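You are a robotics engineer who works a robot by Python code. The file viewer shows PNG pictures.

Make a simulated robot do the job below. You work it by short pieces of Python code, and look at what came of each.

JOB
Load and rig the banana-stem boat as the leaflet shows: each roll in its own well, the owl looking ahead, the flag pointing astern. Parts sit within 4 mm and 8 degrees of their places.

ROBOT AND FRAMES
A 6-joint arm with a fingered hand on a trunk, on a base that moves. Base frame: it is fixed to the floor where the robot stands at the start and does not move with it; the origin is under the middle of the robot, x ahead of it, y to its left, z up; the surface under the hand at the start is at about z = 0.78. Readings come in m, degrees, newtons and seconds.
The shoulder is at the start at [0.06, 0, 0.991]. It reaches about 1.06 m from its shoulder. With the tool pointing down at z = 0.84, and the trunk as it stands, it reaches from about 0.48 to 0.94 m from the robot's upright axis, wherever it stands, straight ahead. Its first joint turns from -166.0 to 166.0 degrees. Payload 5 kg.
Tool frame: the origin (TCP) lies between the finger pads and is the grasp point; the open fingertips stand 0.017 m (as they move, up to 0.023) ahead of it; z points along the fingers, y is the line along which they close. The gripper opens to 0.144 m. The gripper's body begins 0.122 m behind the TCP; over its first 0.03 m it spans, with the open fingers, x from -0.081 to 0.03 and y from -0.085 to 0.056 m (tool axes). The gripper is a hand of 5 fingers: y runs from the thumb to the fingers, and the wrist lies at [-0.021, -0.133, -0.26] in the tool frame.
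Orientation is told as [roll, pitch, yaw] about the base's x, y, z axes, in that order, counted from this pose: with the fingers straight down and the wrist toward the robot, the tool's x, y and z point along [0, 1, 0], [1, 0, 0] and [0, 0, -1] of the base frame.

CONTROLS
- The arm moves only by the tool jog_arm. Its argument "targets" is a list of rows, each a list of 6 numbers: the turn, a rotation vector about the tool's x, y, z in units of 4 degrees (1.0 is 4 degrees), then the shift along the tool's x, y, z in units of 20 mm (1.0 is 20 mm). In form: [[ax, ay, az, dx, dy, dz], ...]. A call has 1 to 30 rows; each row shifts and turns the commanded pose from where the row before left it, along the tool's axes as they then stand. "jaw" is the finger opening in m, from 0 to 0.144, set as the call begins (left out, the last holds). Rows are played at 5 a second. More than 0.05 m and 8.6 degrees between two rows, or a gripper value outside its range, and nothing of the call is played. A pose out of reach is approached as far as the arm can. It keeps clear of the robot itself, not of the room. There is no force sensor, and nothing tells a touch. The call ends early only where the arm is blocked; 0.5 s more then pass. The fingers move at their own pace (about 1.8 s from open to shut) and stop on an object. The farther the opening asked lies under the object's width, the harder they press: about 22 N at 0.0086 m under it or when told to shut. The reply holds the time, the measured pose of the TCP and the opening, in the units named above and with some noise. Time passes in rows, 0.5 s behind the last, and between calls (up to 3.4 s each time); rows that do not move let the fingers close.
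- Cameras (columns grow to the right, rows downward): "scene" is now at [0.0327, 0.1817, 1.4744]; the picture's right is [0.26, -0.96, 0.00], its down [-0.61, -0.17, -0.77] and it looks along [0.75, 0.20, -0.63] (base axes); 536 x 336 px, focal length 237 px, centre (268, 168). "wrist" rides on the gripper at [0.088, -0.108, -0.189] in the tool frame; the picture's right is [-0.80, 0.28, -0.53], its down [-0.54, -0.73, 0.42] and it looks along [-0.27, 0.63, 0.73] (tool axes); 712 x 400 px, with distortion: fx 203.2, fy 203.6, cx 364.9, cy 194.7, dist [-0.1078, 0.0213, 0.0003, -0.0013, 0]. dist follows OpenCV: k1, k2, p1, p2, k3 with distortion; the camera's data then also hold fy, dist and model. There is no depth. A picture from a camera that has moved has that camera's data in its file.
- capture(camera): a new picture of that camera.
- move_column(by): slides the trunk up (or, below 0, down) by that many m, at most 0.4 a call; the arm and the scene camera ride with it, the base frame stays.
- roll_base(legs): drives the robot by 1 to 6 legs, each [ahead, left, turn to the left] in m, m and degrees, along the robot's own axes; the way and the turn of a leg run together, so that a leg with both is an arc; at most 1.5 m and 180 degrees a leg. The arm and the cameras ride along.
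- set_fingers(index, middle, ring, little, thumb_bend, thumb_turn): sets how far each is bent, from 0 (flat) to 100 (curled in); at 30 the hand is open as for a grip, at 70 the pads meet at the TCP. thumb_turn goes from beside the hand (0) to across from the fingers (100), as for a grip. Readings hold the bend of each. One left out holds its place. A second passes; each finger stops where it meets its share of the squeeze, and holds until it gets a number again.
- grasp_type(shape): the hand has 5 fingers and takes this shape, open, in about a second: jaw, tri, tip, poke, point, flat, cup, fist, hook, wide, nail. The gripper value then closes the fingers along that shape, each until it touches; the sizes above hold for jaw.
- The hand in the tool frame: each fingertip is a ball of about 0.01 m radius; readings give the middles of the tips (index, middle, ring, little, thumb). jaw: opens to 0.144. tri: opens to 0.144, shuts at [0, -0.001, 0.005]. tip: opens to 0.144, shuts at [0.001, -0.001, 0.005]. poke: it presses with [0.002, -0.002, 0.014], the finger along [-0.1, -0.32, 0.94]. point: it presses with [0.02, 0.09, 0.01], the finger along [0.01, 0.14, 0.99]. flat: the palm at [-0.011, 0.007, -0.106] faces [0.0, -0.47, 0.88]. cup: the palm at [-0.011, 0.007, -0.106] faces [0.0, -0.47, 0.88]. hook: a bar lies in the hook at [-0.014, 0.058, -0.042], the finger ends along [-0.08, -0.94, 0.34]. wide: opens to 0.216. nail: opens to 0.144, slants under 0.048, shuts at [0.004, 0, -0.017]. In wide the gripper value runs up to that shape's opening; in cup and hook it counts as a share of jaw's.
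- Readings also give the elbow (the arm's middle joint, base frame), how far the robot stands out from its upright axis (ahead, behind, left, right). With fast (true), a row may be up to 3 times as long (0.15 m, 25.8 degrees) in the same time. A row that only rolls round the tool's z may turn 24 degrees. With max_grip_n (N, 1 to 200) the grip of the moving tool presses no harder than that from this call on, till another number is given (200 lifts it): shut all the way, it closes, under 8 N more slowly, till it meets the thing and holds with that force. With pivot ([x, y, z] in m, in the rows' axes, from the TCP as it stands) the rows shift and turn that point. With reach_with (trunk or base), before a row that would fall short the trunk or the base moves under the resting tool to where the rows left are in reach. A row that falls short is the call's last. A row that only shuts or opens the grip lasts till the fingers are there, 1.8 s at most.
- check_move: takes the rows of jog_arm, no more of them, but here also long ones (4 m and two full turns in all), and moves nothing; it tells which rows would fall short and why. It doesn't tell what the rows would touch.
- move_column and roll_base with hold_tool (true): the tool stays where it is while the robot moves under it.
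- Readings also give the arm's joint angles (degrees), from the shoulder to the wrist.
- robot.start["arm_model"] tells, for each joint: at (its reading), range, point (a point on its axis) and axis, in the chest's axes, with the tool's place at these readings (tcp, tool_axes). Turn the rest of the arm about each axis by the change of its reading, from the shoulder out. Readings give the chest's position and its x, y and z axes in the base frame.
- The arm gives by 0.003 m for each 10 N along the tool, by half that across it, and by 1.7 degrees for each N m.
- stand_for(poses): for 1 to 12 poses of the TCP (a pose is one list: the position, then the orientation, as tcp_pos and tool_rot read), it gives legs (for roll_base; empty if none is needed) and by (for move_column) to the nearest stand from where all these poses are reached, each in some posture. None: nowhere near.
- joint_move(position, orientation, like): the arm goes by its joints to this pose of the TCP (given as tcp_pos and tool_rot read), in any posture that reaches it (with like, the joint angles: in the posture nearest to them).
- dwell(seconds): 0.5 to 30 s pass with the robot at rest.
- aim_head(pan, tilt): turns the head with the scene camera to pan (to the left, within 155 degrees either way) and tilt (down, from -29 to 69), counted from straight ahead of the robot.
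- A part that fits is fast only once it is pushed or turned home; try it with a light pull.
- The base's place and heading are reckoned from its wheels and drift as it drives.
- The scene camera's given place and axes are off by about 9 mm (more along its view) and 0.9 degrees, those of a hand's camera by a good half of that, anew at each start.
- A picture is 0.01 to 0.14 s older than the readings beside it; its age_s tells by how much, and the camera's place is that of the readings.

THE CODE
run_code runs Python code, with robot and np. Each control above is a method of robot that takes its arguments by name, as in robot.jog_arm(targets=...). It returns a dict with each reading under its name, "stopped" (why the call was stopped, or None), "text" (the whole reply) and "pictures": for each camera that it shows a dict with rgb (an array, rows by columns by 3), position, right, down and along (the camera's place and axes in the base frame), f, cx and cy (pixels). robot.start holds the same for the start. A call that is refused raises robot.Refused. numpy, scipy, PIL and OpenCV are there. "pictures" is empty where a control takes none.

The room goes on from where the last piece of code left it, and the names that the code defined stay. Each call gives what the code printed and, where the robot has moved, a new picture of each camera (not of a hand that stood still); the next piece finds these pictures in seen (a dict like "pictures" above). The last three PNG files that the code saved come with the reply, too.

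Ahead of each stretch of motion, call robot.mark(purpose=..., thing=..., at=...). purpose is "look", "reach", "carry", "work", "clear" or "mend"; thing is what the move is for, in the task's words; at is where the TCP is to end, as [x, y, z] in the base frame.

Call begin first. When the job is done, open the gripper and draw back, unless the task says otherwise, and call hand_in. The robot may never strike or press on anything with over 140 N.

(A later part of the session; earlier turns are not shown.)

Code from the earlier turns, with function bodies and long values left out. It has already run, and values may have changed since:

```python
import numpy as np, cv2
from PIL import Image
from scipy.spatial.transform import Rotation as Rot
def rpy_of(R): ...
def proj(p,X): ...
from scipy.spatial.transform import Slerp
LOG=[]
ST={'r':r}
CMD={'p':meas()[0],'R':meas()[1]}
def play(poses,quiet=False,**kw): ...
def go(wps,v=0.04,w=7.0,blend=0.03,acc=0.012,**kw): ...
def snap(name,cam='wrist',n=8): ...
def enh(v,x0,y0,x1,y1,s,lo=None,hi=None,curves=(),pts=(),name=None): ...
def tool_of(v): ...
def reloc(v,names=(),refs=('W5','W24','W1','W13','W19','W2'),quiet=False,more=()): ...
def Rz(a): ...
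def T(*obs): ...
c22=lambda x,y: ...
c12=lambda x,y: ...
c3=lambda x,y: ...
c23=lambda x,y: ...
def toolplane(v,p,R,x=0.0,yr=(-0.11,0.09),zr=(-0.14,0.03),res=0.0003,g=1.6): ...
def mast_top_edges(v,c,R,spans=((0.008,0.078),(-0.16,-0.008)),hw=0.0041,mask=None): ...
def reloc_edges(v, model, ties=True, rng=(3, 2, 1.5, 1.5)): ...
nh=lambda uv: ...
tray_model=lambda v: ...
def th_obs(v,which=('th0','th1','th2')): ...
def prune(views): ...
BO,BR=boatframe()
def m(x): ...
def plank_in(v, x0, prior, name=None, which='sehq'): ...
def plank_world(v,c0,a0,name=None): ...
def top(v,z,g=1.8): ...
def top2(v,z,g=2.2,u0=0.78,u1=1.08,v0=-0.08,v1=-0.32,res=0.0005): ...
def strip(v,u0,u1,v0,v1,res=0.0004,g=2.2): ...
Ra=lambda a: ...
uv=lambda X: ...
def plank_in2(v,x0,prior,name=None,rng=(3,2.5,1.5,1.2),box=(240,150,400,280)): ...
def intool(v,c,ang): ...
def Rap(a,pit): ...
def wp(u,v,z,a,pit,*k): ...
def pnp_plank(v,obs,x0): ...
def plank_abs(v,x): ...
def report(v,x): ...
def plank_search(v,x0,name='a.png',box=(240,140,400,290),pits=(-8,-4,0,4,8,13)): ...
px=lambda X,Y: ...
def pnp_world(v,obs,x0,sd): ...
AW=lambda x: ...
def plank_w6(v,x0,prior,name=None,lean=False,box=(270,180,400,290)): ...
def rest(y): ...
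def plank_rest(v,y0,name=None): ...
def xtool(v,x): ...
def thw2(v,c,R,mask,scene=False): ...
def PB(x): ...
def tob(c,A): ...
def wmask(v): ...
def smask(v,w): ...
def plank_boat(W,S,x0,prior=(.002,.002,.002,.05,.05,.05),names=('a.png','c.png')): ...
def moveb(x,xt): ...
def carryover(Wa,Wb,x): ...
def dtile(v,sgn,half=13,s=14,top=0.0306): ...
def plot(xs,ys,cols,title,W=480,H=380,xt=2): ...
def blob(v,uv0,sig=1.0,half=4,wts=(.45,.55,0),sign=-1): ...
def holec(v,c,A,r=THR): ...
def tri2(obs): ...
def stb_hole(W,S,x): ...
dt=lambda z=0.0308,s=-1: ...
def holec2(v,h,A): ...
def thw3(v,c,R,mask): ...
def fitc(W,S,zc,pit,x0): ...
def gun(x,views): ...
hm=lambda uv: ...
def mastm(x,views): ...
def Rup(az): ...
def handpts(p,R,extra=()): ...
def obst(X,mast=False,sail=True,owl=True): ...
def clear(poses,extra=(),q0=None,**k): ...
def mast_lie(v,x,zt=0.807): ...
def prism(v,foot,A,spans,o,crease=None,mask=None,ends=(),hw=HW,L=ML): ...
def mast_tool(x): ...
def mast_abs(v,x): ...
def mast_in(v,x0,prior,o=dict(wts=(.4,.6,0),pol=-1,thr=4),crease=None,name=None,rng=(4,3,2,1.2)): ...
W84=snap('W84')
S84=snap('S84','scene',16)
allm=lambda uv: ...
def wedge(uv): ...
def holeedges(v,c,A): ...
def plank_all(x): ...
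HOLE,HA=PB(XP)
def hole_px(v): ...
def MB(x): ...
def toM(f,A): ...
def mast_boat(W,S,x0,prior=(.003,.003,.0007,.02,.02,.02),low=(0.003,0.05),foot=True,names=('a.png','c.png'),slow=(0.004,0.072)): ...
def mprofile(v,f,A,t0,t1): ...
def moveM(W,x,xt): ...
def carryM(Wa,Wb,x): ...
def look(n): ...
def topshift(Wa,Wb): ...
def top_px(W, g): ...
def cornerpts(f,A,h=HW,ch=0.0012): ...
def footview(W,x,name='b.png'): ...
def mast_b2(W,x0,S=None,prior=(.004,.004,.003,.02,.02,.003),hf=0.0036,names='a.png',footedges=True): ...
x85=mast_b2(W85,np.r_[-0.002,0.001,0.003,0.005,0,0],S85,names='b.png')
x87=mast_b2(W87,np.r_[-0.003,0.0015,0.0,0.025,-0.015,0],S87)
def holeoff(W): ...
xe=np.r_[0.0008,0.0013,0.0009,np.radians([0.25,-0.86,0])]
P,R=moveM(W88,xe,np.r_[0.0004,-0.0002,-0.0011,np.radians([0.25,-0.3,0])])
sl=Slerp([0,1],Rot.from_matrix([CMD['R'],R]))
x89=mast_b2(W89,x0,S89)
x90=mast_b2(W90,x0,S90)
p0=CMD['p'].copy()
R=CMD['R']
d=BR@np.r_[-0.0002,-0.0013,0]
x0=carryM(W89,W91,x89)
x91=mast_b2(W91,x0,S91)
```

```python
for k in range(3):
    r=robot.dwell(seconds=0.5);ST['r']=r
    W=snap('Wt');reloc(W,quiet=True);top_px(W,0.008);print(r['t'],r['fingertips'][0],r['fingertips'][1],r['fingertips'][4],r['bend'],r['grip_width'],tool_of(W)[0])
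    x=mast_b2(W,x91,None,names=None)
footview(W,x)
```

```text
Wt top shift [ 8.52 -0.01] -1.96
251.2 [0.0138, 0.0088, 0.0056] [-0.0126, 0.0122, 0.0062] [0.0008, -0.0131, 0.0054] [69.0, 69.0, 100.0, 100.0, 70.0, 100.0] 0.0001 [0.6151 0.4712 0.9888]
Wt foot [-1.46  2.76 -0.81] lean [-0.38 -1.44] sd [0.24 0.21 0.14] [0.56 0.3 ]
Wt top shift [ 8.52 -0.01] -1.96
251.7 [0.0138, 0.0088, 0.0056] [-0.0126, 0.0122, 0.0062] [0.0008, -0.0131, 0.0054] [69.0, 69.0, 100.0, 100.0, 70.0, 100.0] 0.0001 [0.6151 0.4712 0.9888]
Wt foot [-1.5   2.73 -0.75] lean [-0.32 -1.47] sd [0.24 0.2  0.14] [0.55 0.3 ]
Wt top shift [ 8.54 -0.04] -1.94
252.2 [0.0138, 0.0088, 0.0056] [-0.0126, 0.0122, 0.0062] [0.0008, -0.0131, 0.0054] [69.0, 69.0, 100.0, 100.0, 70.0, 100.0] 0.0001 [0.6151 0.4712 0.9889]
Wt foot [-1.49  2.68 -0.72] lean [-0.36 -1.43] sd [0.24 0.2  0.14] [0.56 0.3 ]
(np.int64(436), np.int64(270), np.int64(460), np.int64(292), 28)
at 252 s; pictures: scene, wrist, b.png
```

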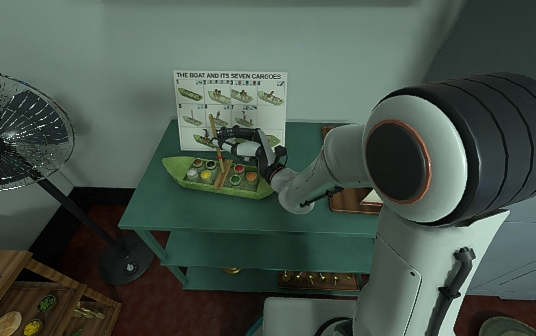

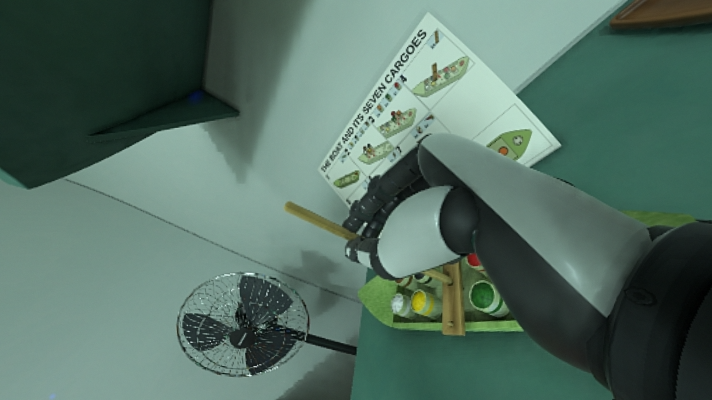

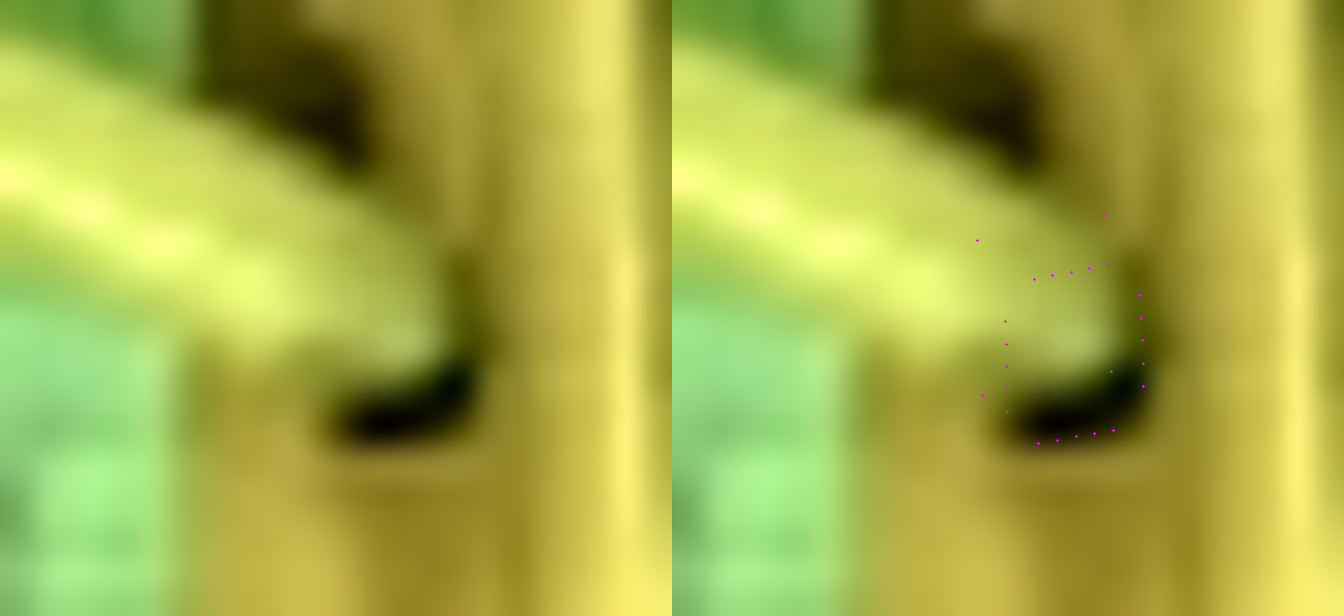

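```python
ims=[]
for W,x in ((W85,x85),(W87,x87),(W89,x89),(W91,x91)):
    ims.append(mprofile(W,*MB(x*[1,1,1,1,1,0]),0.205,0.243))
Image.fromarray(np.vstack([np.hstack(ims[:2]),np.hstack(ims[2:])])).save('a.png')
L=[enh(W,335,205,385,270,7,lo=0,hi=170) for W in (W85,W86,W87,W88,W89,W90,W91,W84)]
Image.fromarray(np.vstack([np.hstack(L[:4]),np.hstack(L[4:])])).save('b.png')
u=proj(S91,HOLE)[0].astype(int)
L=[enh(S,u[0]-9,u[1]-14,u[0]+7,u[1]+6,22) for S in (S84,S85,S86,S87,S88,S89,S90,S91)]
Image.fromarray(np.vstack([np.hstack(L[:4]),np.hstack(L[4:])])).save('c.png')
```

```text
at 252 s; pictures: a.png, b.png, c.png
```

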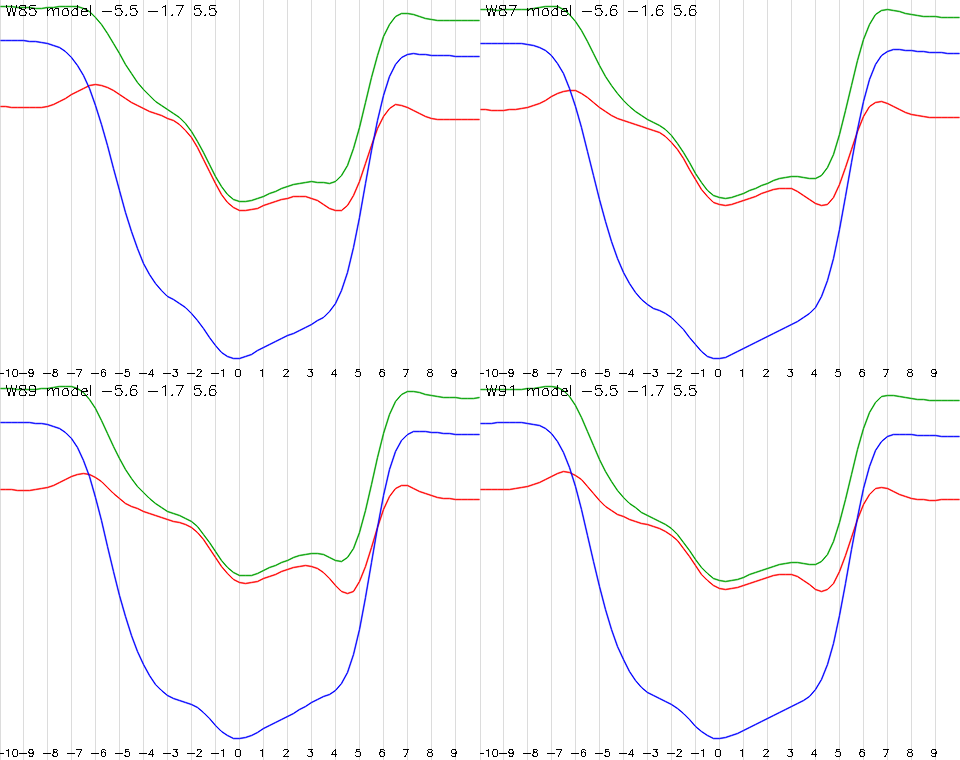

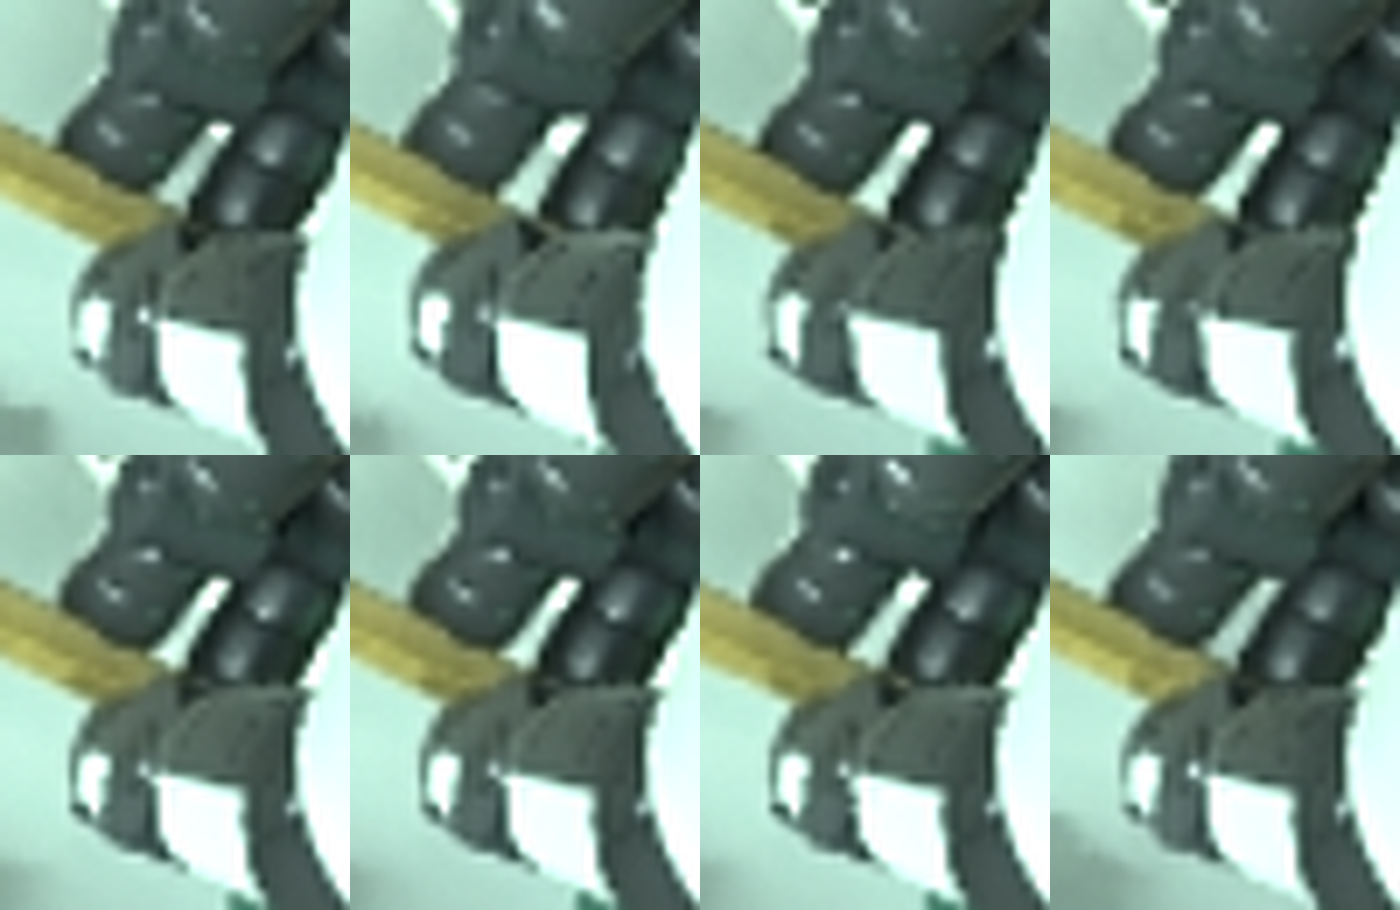

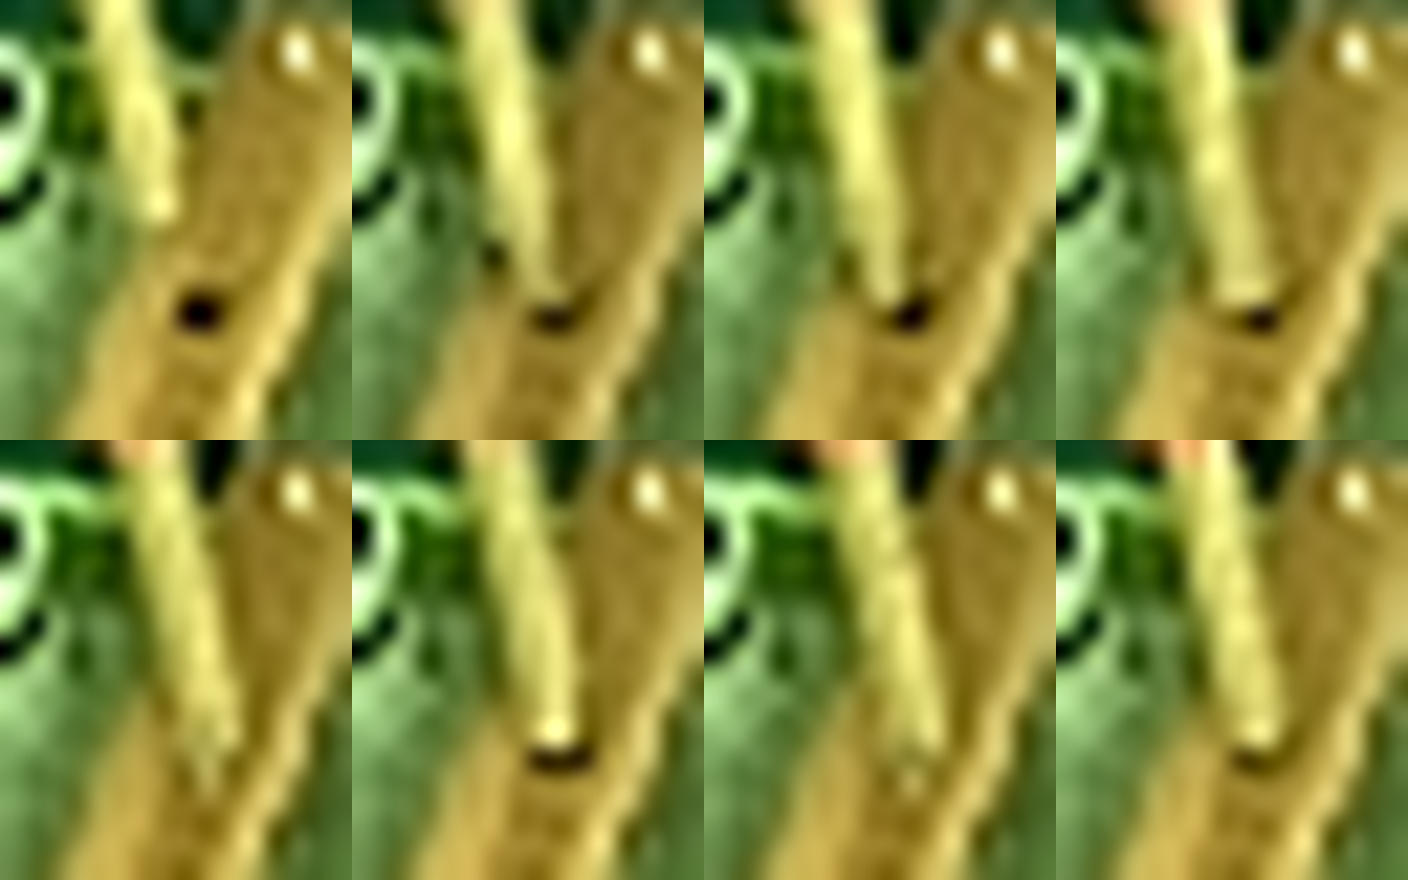

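```python
Image.fromarray(W91['rgb'].astype(np.uint8)).resize((1424,800),Image.LANCZOS).save('a.png')
footview(W91,x91,'b.png')
Image.fromarray(S91['rgb'].astype(np.uint8)).resize((1340,840),Image.LANCZOS).save('c.png')
print(ST['r']['text'])
print(HOLE,W91['position'],S91['position'])
print((BR.T@(W91['position']-HOLE)).round(3),(BR.T@(S91['position']-HOLE)).round(3))
```

```text
(np.int64(436), np.int64(270), np.int64(460), np.int64(292), 28)
t: 252.2
tcp_pos: [0.6157, 0.4703, 0.9907]
tool_rot: [90.2, 4.3, 5.6]
grip_width: 0.0001
shape: tri
bend: [69.0, 69.0, 100.0, 100.0, 70.0, 100.0]
fingertips: [[0.0138, 0.0088, 0.0056], [-0.0126, 0.0122, 0.0062], [-0.0365, -0.0059, -0.0924], [-0.0519, -0.0086, -0.1003], [0.0008, -0.0131, 0.0054]]
joint angles: [-19.0, 12.5, 0.0, 140.8, 132.8, 74.6, -95.8]
elbow: [0.3313, 0.0705, 1.3249]
trunk travel left (down, up): [-0.4, 0.19]
robot x, y, heading: [0.1792, -0.0147, 16.4]
stands out: [0.617, 0.319, 0.364, 0.319]
chest position: [0.1762, -0.0128, 0.9912]
chest axes: [[0.9597, 0.2809, -0.0007], [-0.2809, 0.9597, -0.0009], [0.0004, 0.001, 1.0]]
head pan, tilt: [2.1, 48.1]
[0.6182 0.479  0.8271] [0.5368 0.2745 1.0798] [0.1578 0.1597 1.4527]
[ 0.192 -0.107  0.253] [ 0.257 -0.498  0.626]
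at 252 s; pictures: a.png, b.png, c.png
```

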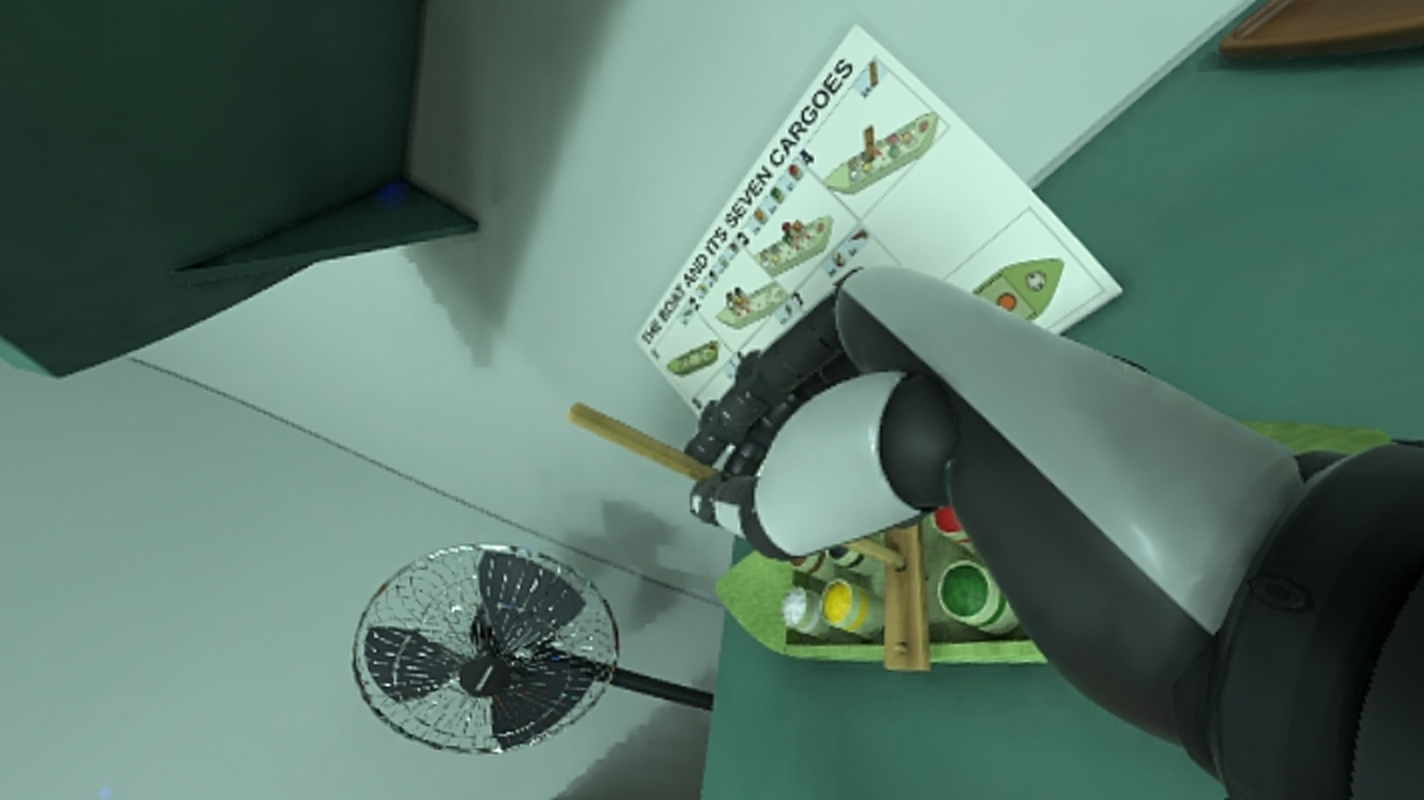

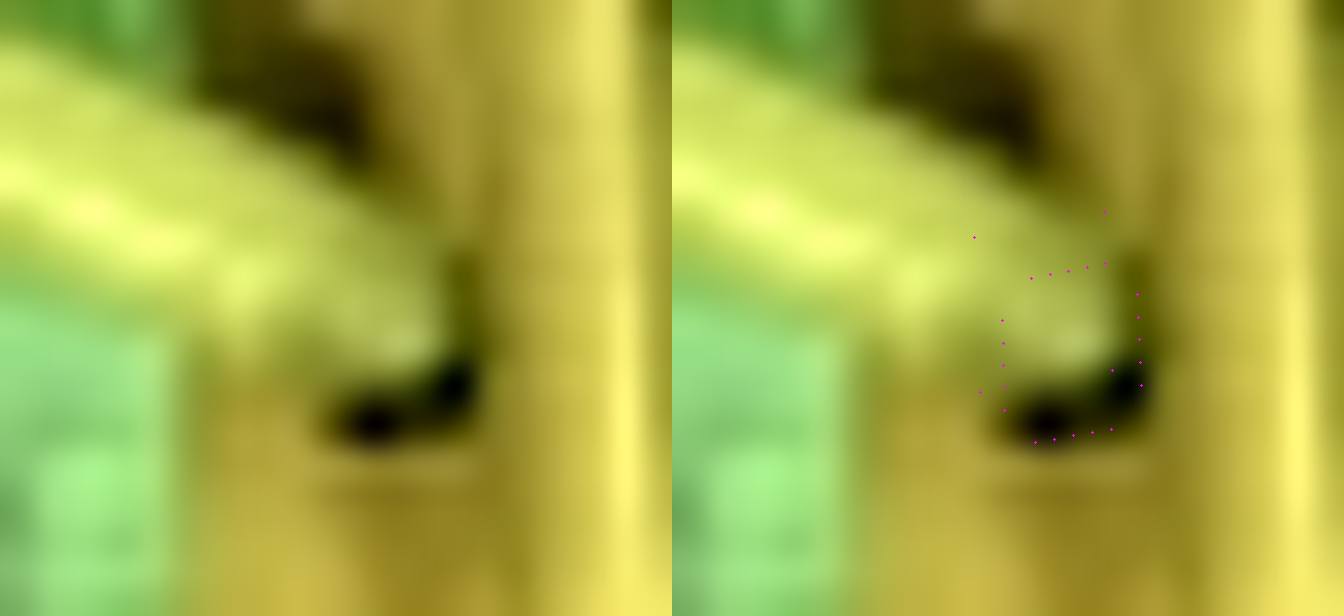

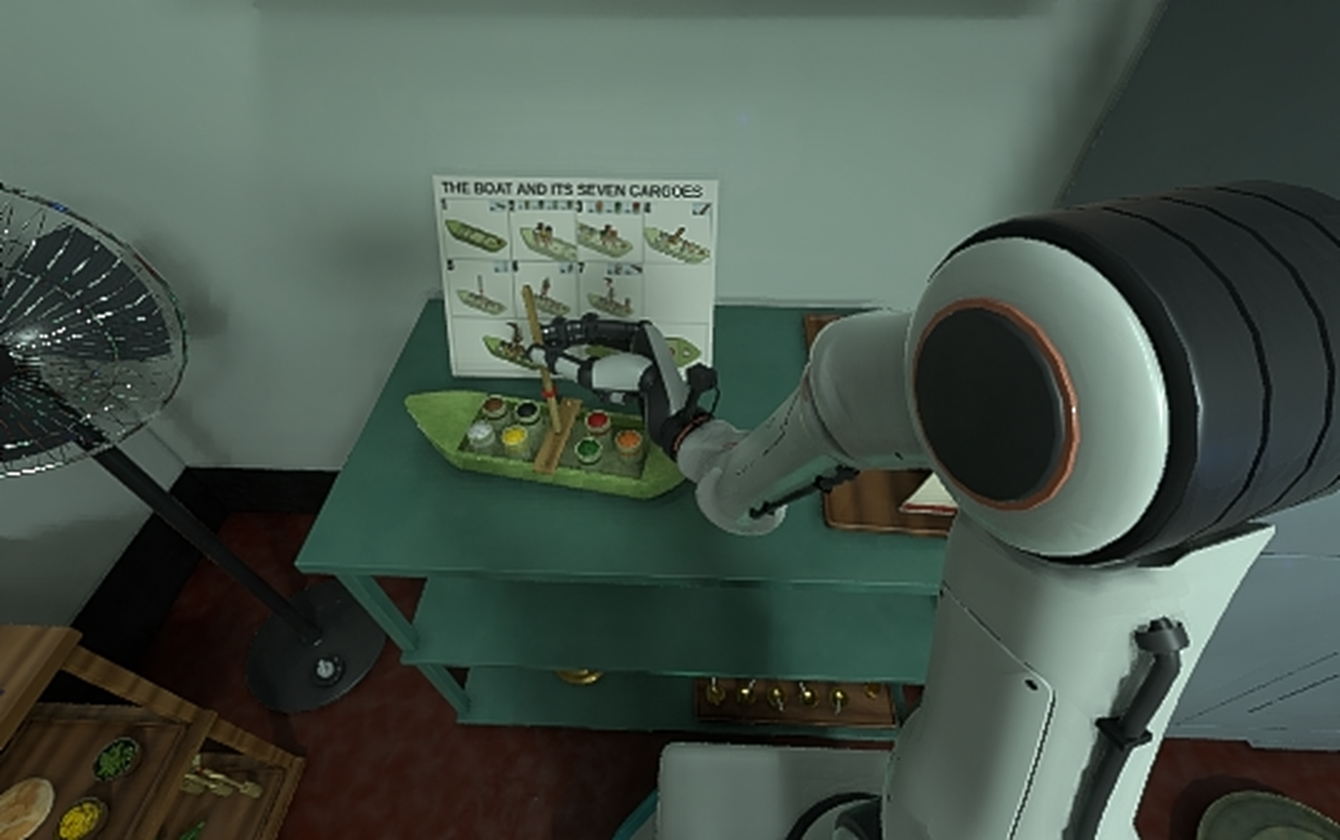

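```python
ims=[]
for n in range(84,92):
    W=globals()['W%d'%n];u=proj(W,HOLE)[0]
    M=np.array([[1/14,0,u[0]-14],[0,1/14,u[1]-12]])
    im=cv2.warpAffine(W['rgb'].astype(np.float32),M,(336,308),flags=cv2.INTER_CUBIC|cv2.WARP_INVERSE_MAP)
    im=np.clip(im*1.6,0,255).astype(np.uint8).copy()
    for m in holeedges(W,HOLE,HA):
        for p in proj(W,m['P']): cv2.circle(im,(int((p[0]-u[0]+14)*14),int((p[1]-u[1]+12)*14)),1,(255,0,255),-1)
    cv2.putText(im,str(n),(5,20),0,.7,(255,0,0),2);ims.append(im)
    p,R=tool_of(W);print(n,(BR.T@(p-HOLE)*1e3).round(1),np.round(rpy_of(R),2))
Image.fromarray(np.vstack([np.hstack(ims[:4]),np.hstack(ims[4:])])).save('a.png')
ims=[]
for n in range(84,92):
    if 'S%d'%n not in globals(): ims.append(np.zeros((308,336,3),np.uint8));continue
    W=globals()['S%d'%n];u=proj(W,HOLE)[0]
    M=np.array([[1/20,0,u[0]-8.4],[0,1/20,u[1]-9]])
    im=cv2.warpAffine(W['rgb'].astype(np.float32),M,(336,308),flags=cv2.INTER_CUBIC|cv2.WARP_INVERSE_MAP)
    im=np.clip(im*1.9,0,255).astype(np.uint8).copy()
    cv2.putText(im,str(n),(5,20),0,.7,(255,0,0),2);ims.append(im)
Image.fromarray(np.vstack([np.hstack(ims[:4]),np.hstack(ims[4:])])).save('b.png')
for l in LOG[-12:]: print((BR.T@(l[0]-HOLE)*1e3).round(1),np.round(rpy_of(l[1]),2),l[2]['t'] if 't' in l[2] else '',np.round(np.array(l[2]['fingertips'])[[0,1,4]]*1e3,1).tolist())
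```

```text
84 [  1.4  -2.2 195.1] [90.74  3.51  7.07]
85 [  4.8  -0.6 174. ] [90.99  4.11  6.12]
86 [  5.3   1.7 161.3] [91.44  4.    5.73]
87 [  6.7  -1.4 162.4] [90.32  3.81  5.63]
88 [  6.9  -1.7 163.1] [90.27  3.8   5.64]
89 [  5.9  -1.2 163.4] [90.17  4.34  5.63]
90 [  7.6  -2.2 162.7] [90.11  4.32  5.61]
91 [  7.3  -4.1 161.6] [90.08  4.28  5.65]
[491.5 118.6   4.9] [  0.    0.  103.5] 229.3 [[12.1, 23.4, 6.6], [-12.0, 23.4, 4.7], [-0.2, -23.9, 4.2]]
[491.5 117.6 -20.9] [  0.    0.  103.6] 231.0 [[12.1, 23.4, 6.6], [-12.0, 23.4, 4.7], [-0.2, -23.9, 4.2]]
[491.5 117.6 -20.9] [  0.    0.  103.6] 233.3 [[12.9, 9.8, 7.1], [-13.5, 11.4, 6.3], [-0.8, -12.8, 4.6]]
[491.5 117.6  19.1] [  0.    0.  103.6] 235.0 [[12.9, 9.8, 7.1], [-13.5, 11.4, 6.3], [-0.8, -12.8, 4.6]]
[  3.1  -2.  196.3] [90.97  3.71  6.96] 242.0 [[12.9, 9.8, 7.1], [-13.0, 12.4, 4.9], [-0.8, -12.8, 4.6]]
[  6.7  -0.8 172.3] [91.3   4.    5.98] 244.8 [[12.9, 9.8, 7.1], [-13.0, 12.4, 4.9], [-0.8, -12.8, 4.6]]
[  7.2  -0.5 158.8] [91.3   4.    5.98] 246.2 [[13.1, 8.7, 6.0], [-12.5, 10.9, 5.1], [2.6, -13.3, 5.3]]
[  7.6  -2.5 161.3] [90.31  3.67  5.91] 247.6 [[13.1, 8.7, 6.0], [-12.6, 12.1, 4.6], [0.8, -13.1, 5.4]]
[  7.6  -2.5 164.3] [90.31  3.67  5.91] 248.2 [[13.1, 8.7, 6.0], [-12.6, 12.1, 4.6], [0.8, -13.1, 5.4]]
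[  7.2  -2.4 162.3] [90.29  4.23  5.91] 249.1 [[13.1, 8.7, 6.0], [-11.9, 12.5, 4.9], [0.8, -13.1, 5.4]]
[  8.5  -4.5 162.3] [90.29  4.23  5.91] 250.0 [[13.1, 8.7, 6.0], [-11.9, 12.5, 4.9], [0.8, -13.1, 5.4]]
[  8.3  -5.8 162.3] [90.29  4.23  5.91] 250.7 [[13.8, 8.8, 5.6], [-12.6, 12.2, 6.2], [0.8, -13.1, 5.4]]
at 252 s; pictures: a.png, b.png
```

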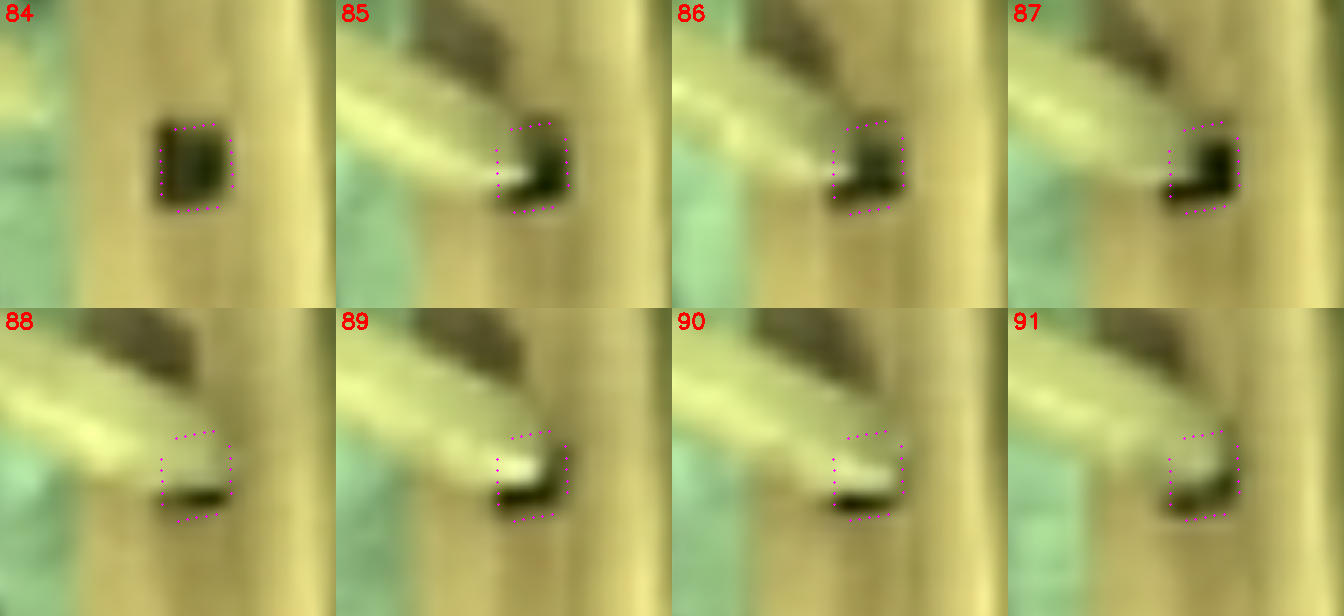

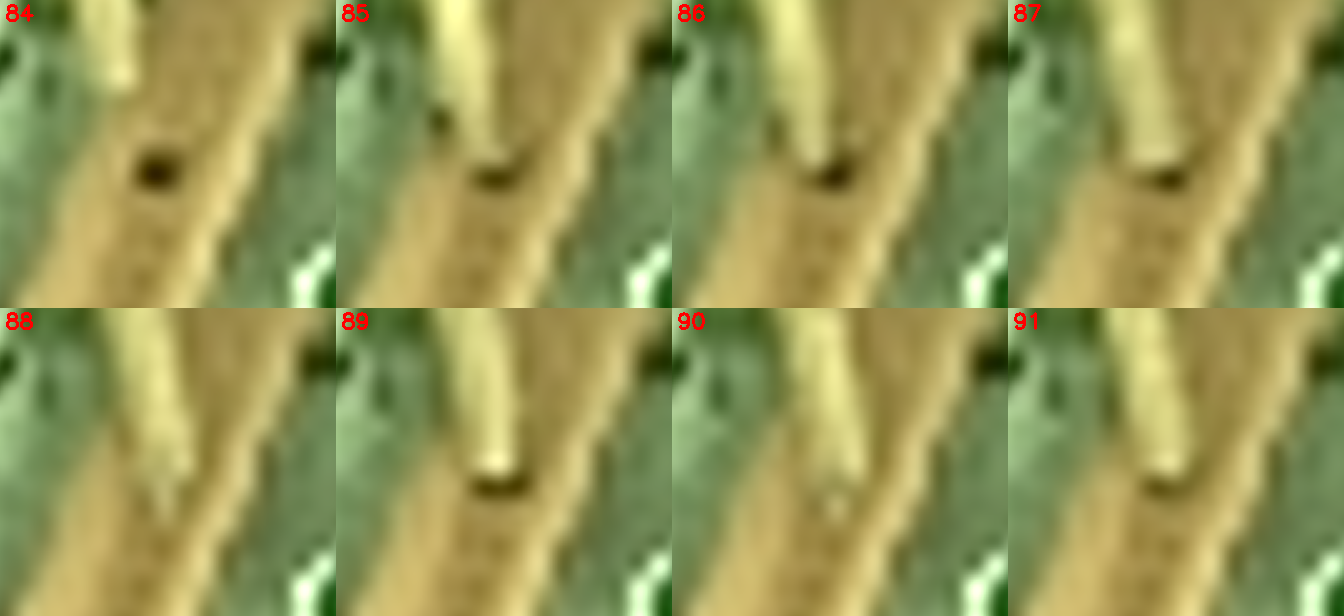

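```python
pt=CMD['p']+np.r_[0,0,0.0065]
robot.mark(purpose='mend',thing='mast',at=pt.round(4).tolist())
go([(pt,CMD['R'])],v=0.004)
W,S=look(92)
top_px(W,0.008)
xg=carryM(W91,W92,x91);print((xg[:3]*1e3).round(2),np.degrees(xg[3:]).round(2))
xg90=carryM(W90,W92,x90) if 'x90' in globals() else None
if xg90 is not None: print((xg90[:3]*1e3).round(2),np.degrees(xg90[3:]).round(2))
x92=mast_b2(W,xg,S)
print(np.array(ST['r']['fingertips'])[[0,1,4]]*1e3, (BR.T@(tool_of(W)[0]-HOLE)*1e3).round(1))
footview(W,x92)
```

```text
t 253.1 tcp [0.6168, 0.4686, 0.9977] rot [90.2, 4.3, 5.6] w 0.0001 stop None | cmd [0.6135 0.4699 0.9959] [90.3  4.2  5.9] 
 q [-18.9, 11.4, 0.0, 140.8, 132.9, 73.3, -94.7] tips [[0.0138, 0.0088, 0.0056], [-0.0126, 0.0122, 0.0062], [-0.0365, -0.0059, -0.0924], [-0.0519, -0.0086, -0.1003], [0.0008, -0.0131, 0.0054]] bend [69.0, 69.0, 100.0, 100.0, 70.0, 100.0] chest [0.1762, -0.0128, 0.9911]
true-cmd [ 1.8  1.1 -0.5] [-0.17  0.02 -0.24]
W92 top shift [ 8.52 -0.04] -1.94
[-1.35  2.98  5.98] [ 1.09 -2.24 -0.1 ]
[ 0.55 -0.18  5.66] [ 0.46 -1.13 -0.07]
W92 foot [-1.12  3.01  5.99] lean [ 1.05 -2.27] sd [0.23 0.18 0.11] [0.09 0.06]
[[ 13.8   8.8   5.6]
 [-12.6  12.2   6.2]
 [  0.8 -13.1   5.4]] [  7.4  -3.9 168.3]
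(np.int64(439), np.int64(272), np.int64(463), np.int64(294), 28)
at 253 s; pictures: scene, wrist, a.png, b.png
```

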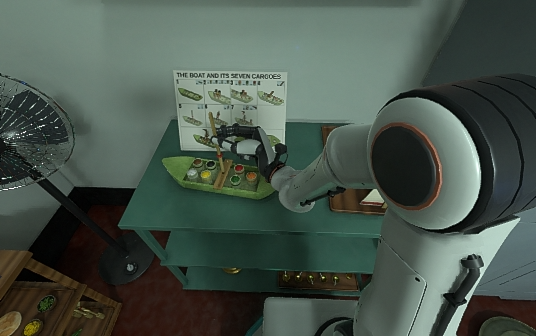

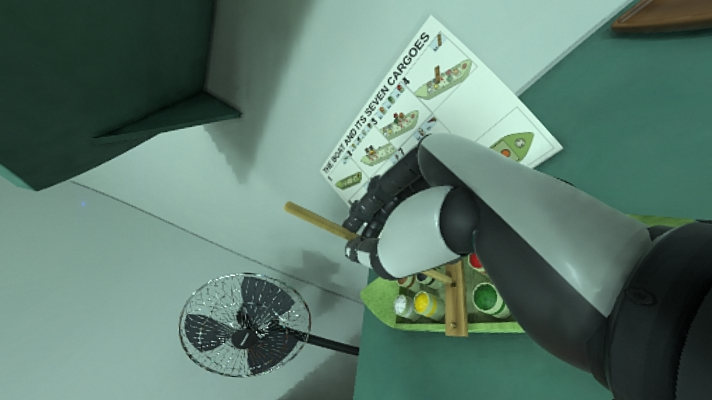

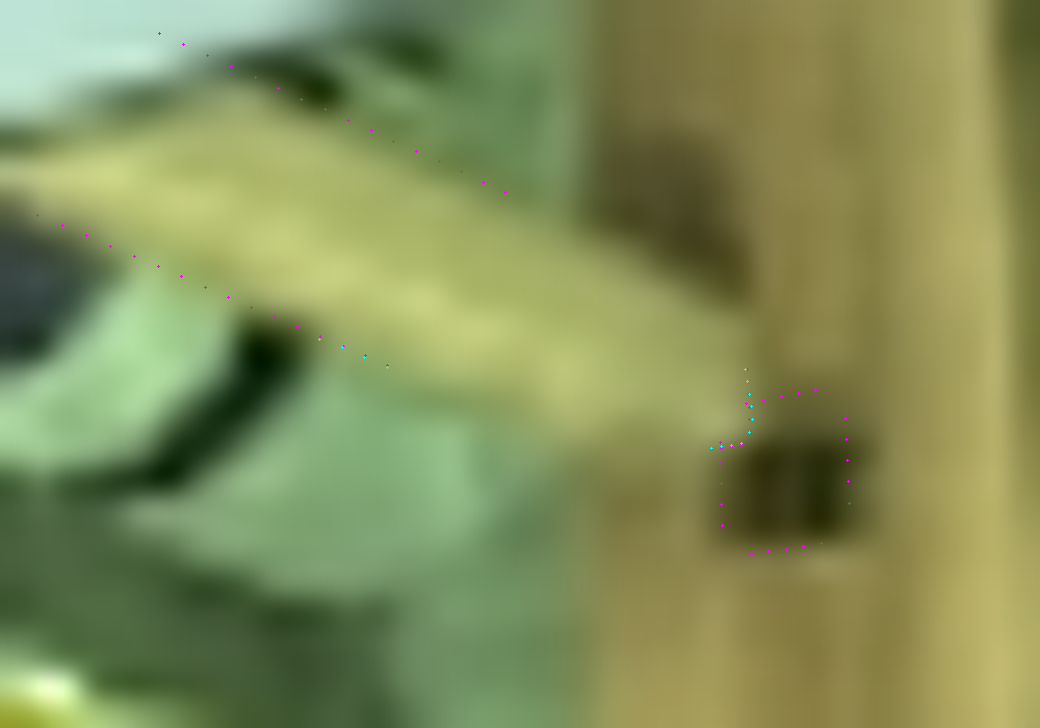

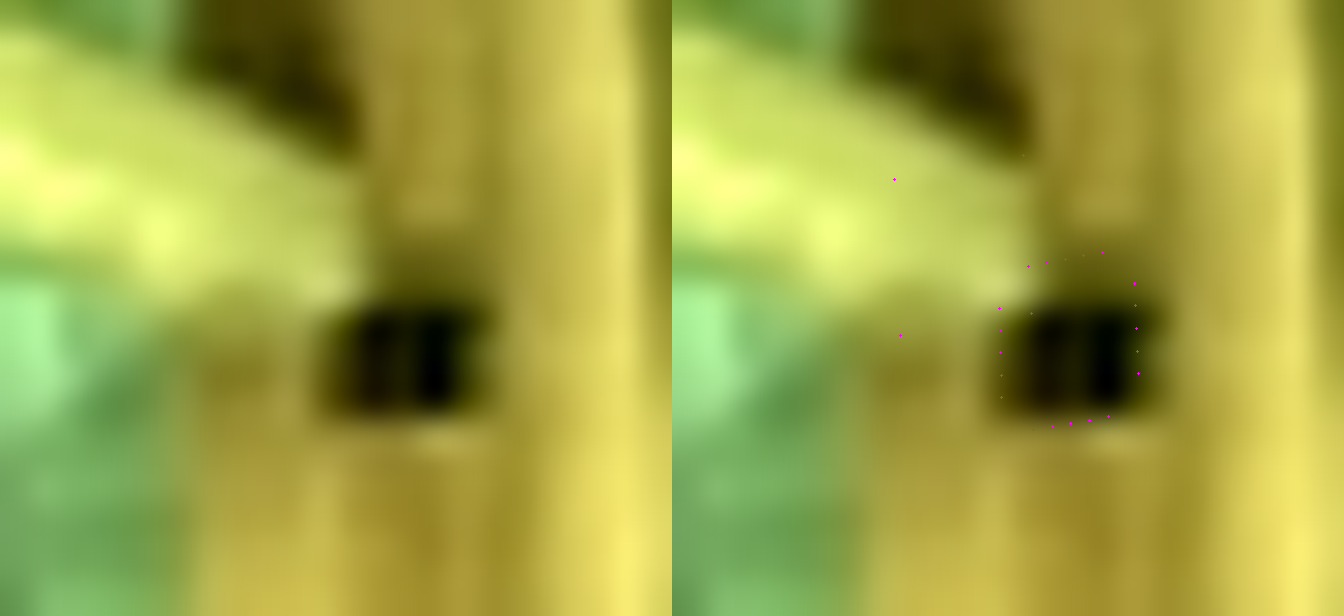

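```python
xt=np.r_[0.0004,-0.0002,0.0042,np.radians([0.5,-0.3]),x92[5]]
P,R=moveM(W92,x92,xt)
robot.mark(purpose='mend',thing='mast',at=P.round(4).tolist())
go([(P,R)],v=0.003,w=0.8)
W,S=look(93)
top_px(W,0.008)
xg=carryM(W92,W93,x92);print((xg[:3]*1e3).round(2),np.degrees(xg[3:]).round(2))
x93=mast_b2(W,xg,S)
print(np.array(ST['r']['fingertips'])[[0,1,4]]*1e3, (BR.T@(tool_of(W)[0]-HOLE)*1e3).round(1))
print([ (holeoff(globals()['W%d'%n])*1e3).round(2) for n in (84,85,92,93)])
footview(W,x93)
```

```text
t 254.0 tcp [0.616, 0.4702, 0.9961] rot [89.8, 6.3, 5.7] w 0.0001 stop None | cmd [0.6158 0.4703 0.9943] [89.7  6.2  5.9] 
 q [-18.8, 10.5, 0.0, 140.7, 132.9, 70.5, -91.5] tips [[0.0138, 0.0088, 0.0056], [-0.0126, 0.0122, 0.0062], [-0.0365, -0.0059, -0.0924], [-0.0519, -0.0086, -0.1003], [0.0008, -0.0131, 0.0054]] bend [69.0, 69.0, 100.0, 100.0, 70.0, 100.0] chest [0.1761, -0.0128, 0.9912]
true-cmd [0.7 1.  0.8] [-0.01  0.23 -0.25]
W93 top shift [ 8.51 -0.07] -1.89
[-0.18 -1.83  5.47] [ 0.7  -0.11 -0.15]
W93 foot [ 0.42 -1.68  5.48] lean [ 0.57 -0.16] sd [0.23 0.19 0.12] [0.09 0.07]
[[ 13.8   8.8   5.6]
 [-12.6  12.2   6.2]
 [  0.8 -13.1   5.4]] [  7.4  -2.6 168. ]
[array([ 0.19, -0.29]), array([ 0.98, -0.27]), array([0.79, 0.09]), array([-0.05, -0.83])]
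(np.int64(438), np.int64(268), np.int64(462), np.int64(290), 28)
at 254 s; pictures: scene, wrist, a.png, b.png
```

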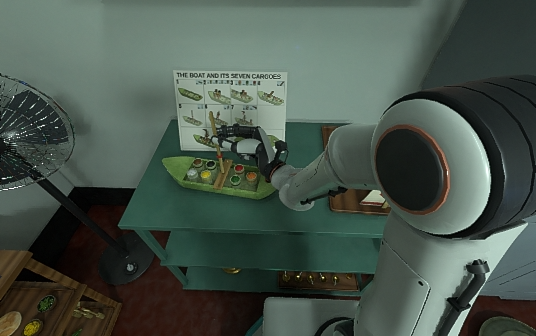

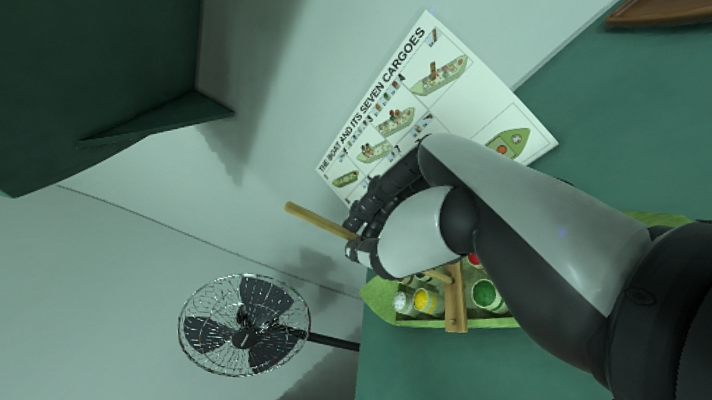

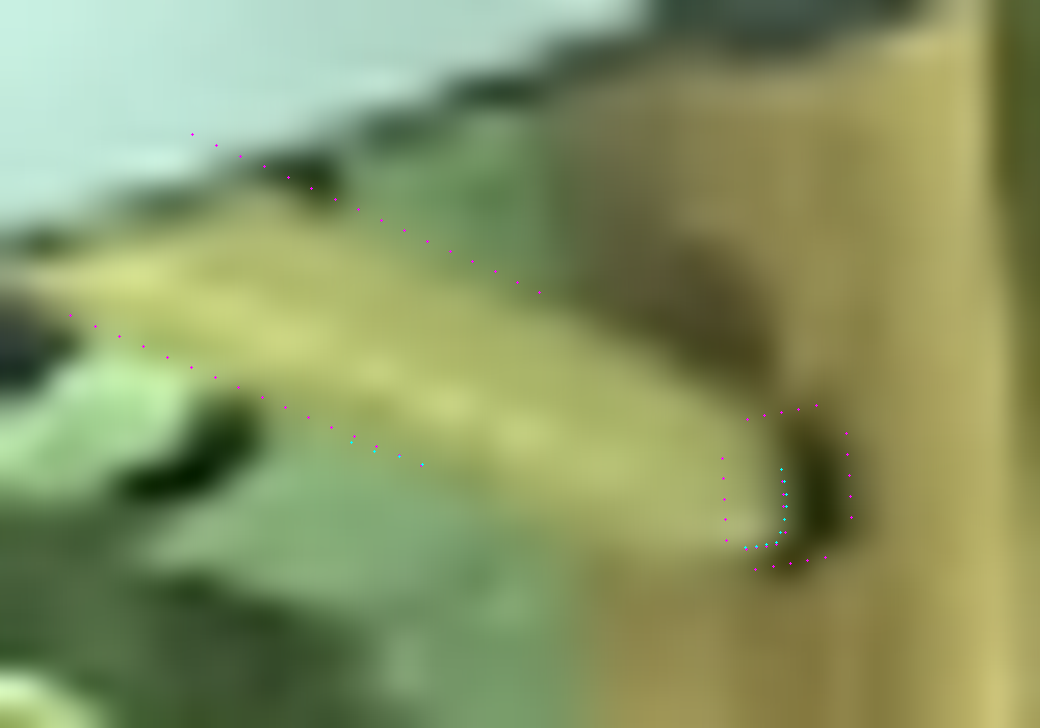

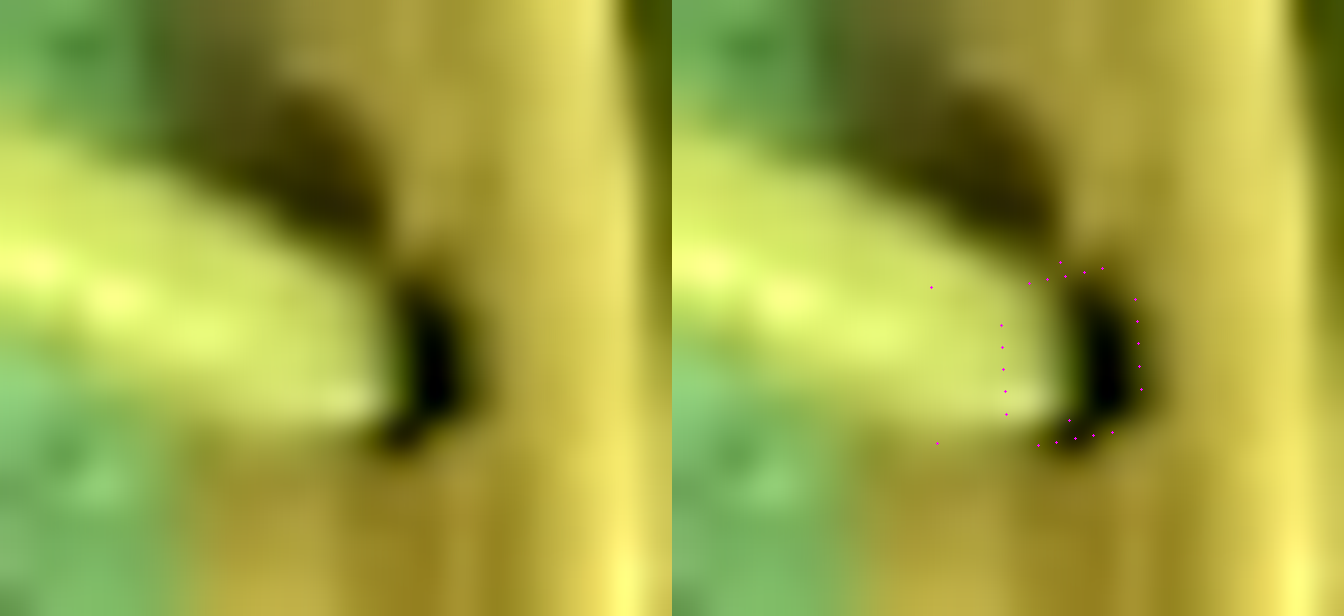

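```python
x93m=(x93+xg)/2
xt=np.r_[0.0004,-0.0011,0.0022,x93m[3:]]
P,R=moveM(W93,x93m,xt)
robot.mark(purpose='mend',thing='mast',at=P.round(4).tolist())
go([(P,R)],v=0.002,w=0.8)
W,S=look(94)
top_px(W,0.008)
xg=carryM(W93,W94,x93m);print((xg[:3]*1e3).round(2),np.degrees(xg[3:]).round(2))
x94=mast_b2(W,xg,S)
print(np.array(ST['r']['fingertips'])[[0,1,4]]*1e3, (BR.T@(tool_of(W)[0]-HOLE)*1e3).round(1))
footview(W,x94)
```

```text
t 254.7 tcp [0.6188, 0.4688, 0.9928] rot [89.7, 6.4, 5.6] w 0.0001 stop None | cmd [0.6165 0.4701 0.991 ] [89.7  6.2  5.9] 
 q [-18.7, 11.0, 0.0, 140.6, 132.8, 70.9, -91.9] tips [[0.0138, 0.0088, 0.0056], [-0.0126, 0.0122, 0.0062], [-0.0365, -0.0059, -0.0924], [-0.0519, -0.0086, -0.1003], [0.0008, -0.0131, 0.0054]] bend [69.0, 69.0, 100.0, 100.0, 70.0, 100.0] chest [0.1762, -0.0128, 0.9911]
true-cmd [0.5 0.8 0.2] [-0.12  0.11 -0.27]
W94 top shift [ 8.48 -0.03] -1.92
[ 0.96 -1.06  1.56] [ 0.51 -0.23 -0.19]
W94 foot [ 0.35 -0.88  1.54] lean [ 0.71 -0.3 ] sd [0.23 0.18 0.12] [0.09 0.07]
[[ 13.8   8.8   5.6]
 [-12.6  12.2   6.2]
 [  0.8 -13.1   5.4]] [  7.9  -2.2 164.1]
(np.int64(436), np.int64(268), np.int64(460), np.int64(290), 28)
at 255 s; pictures: scene, wrist, a.png, b.png
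```

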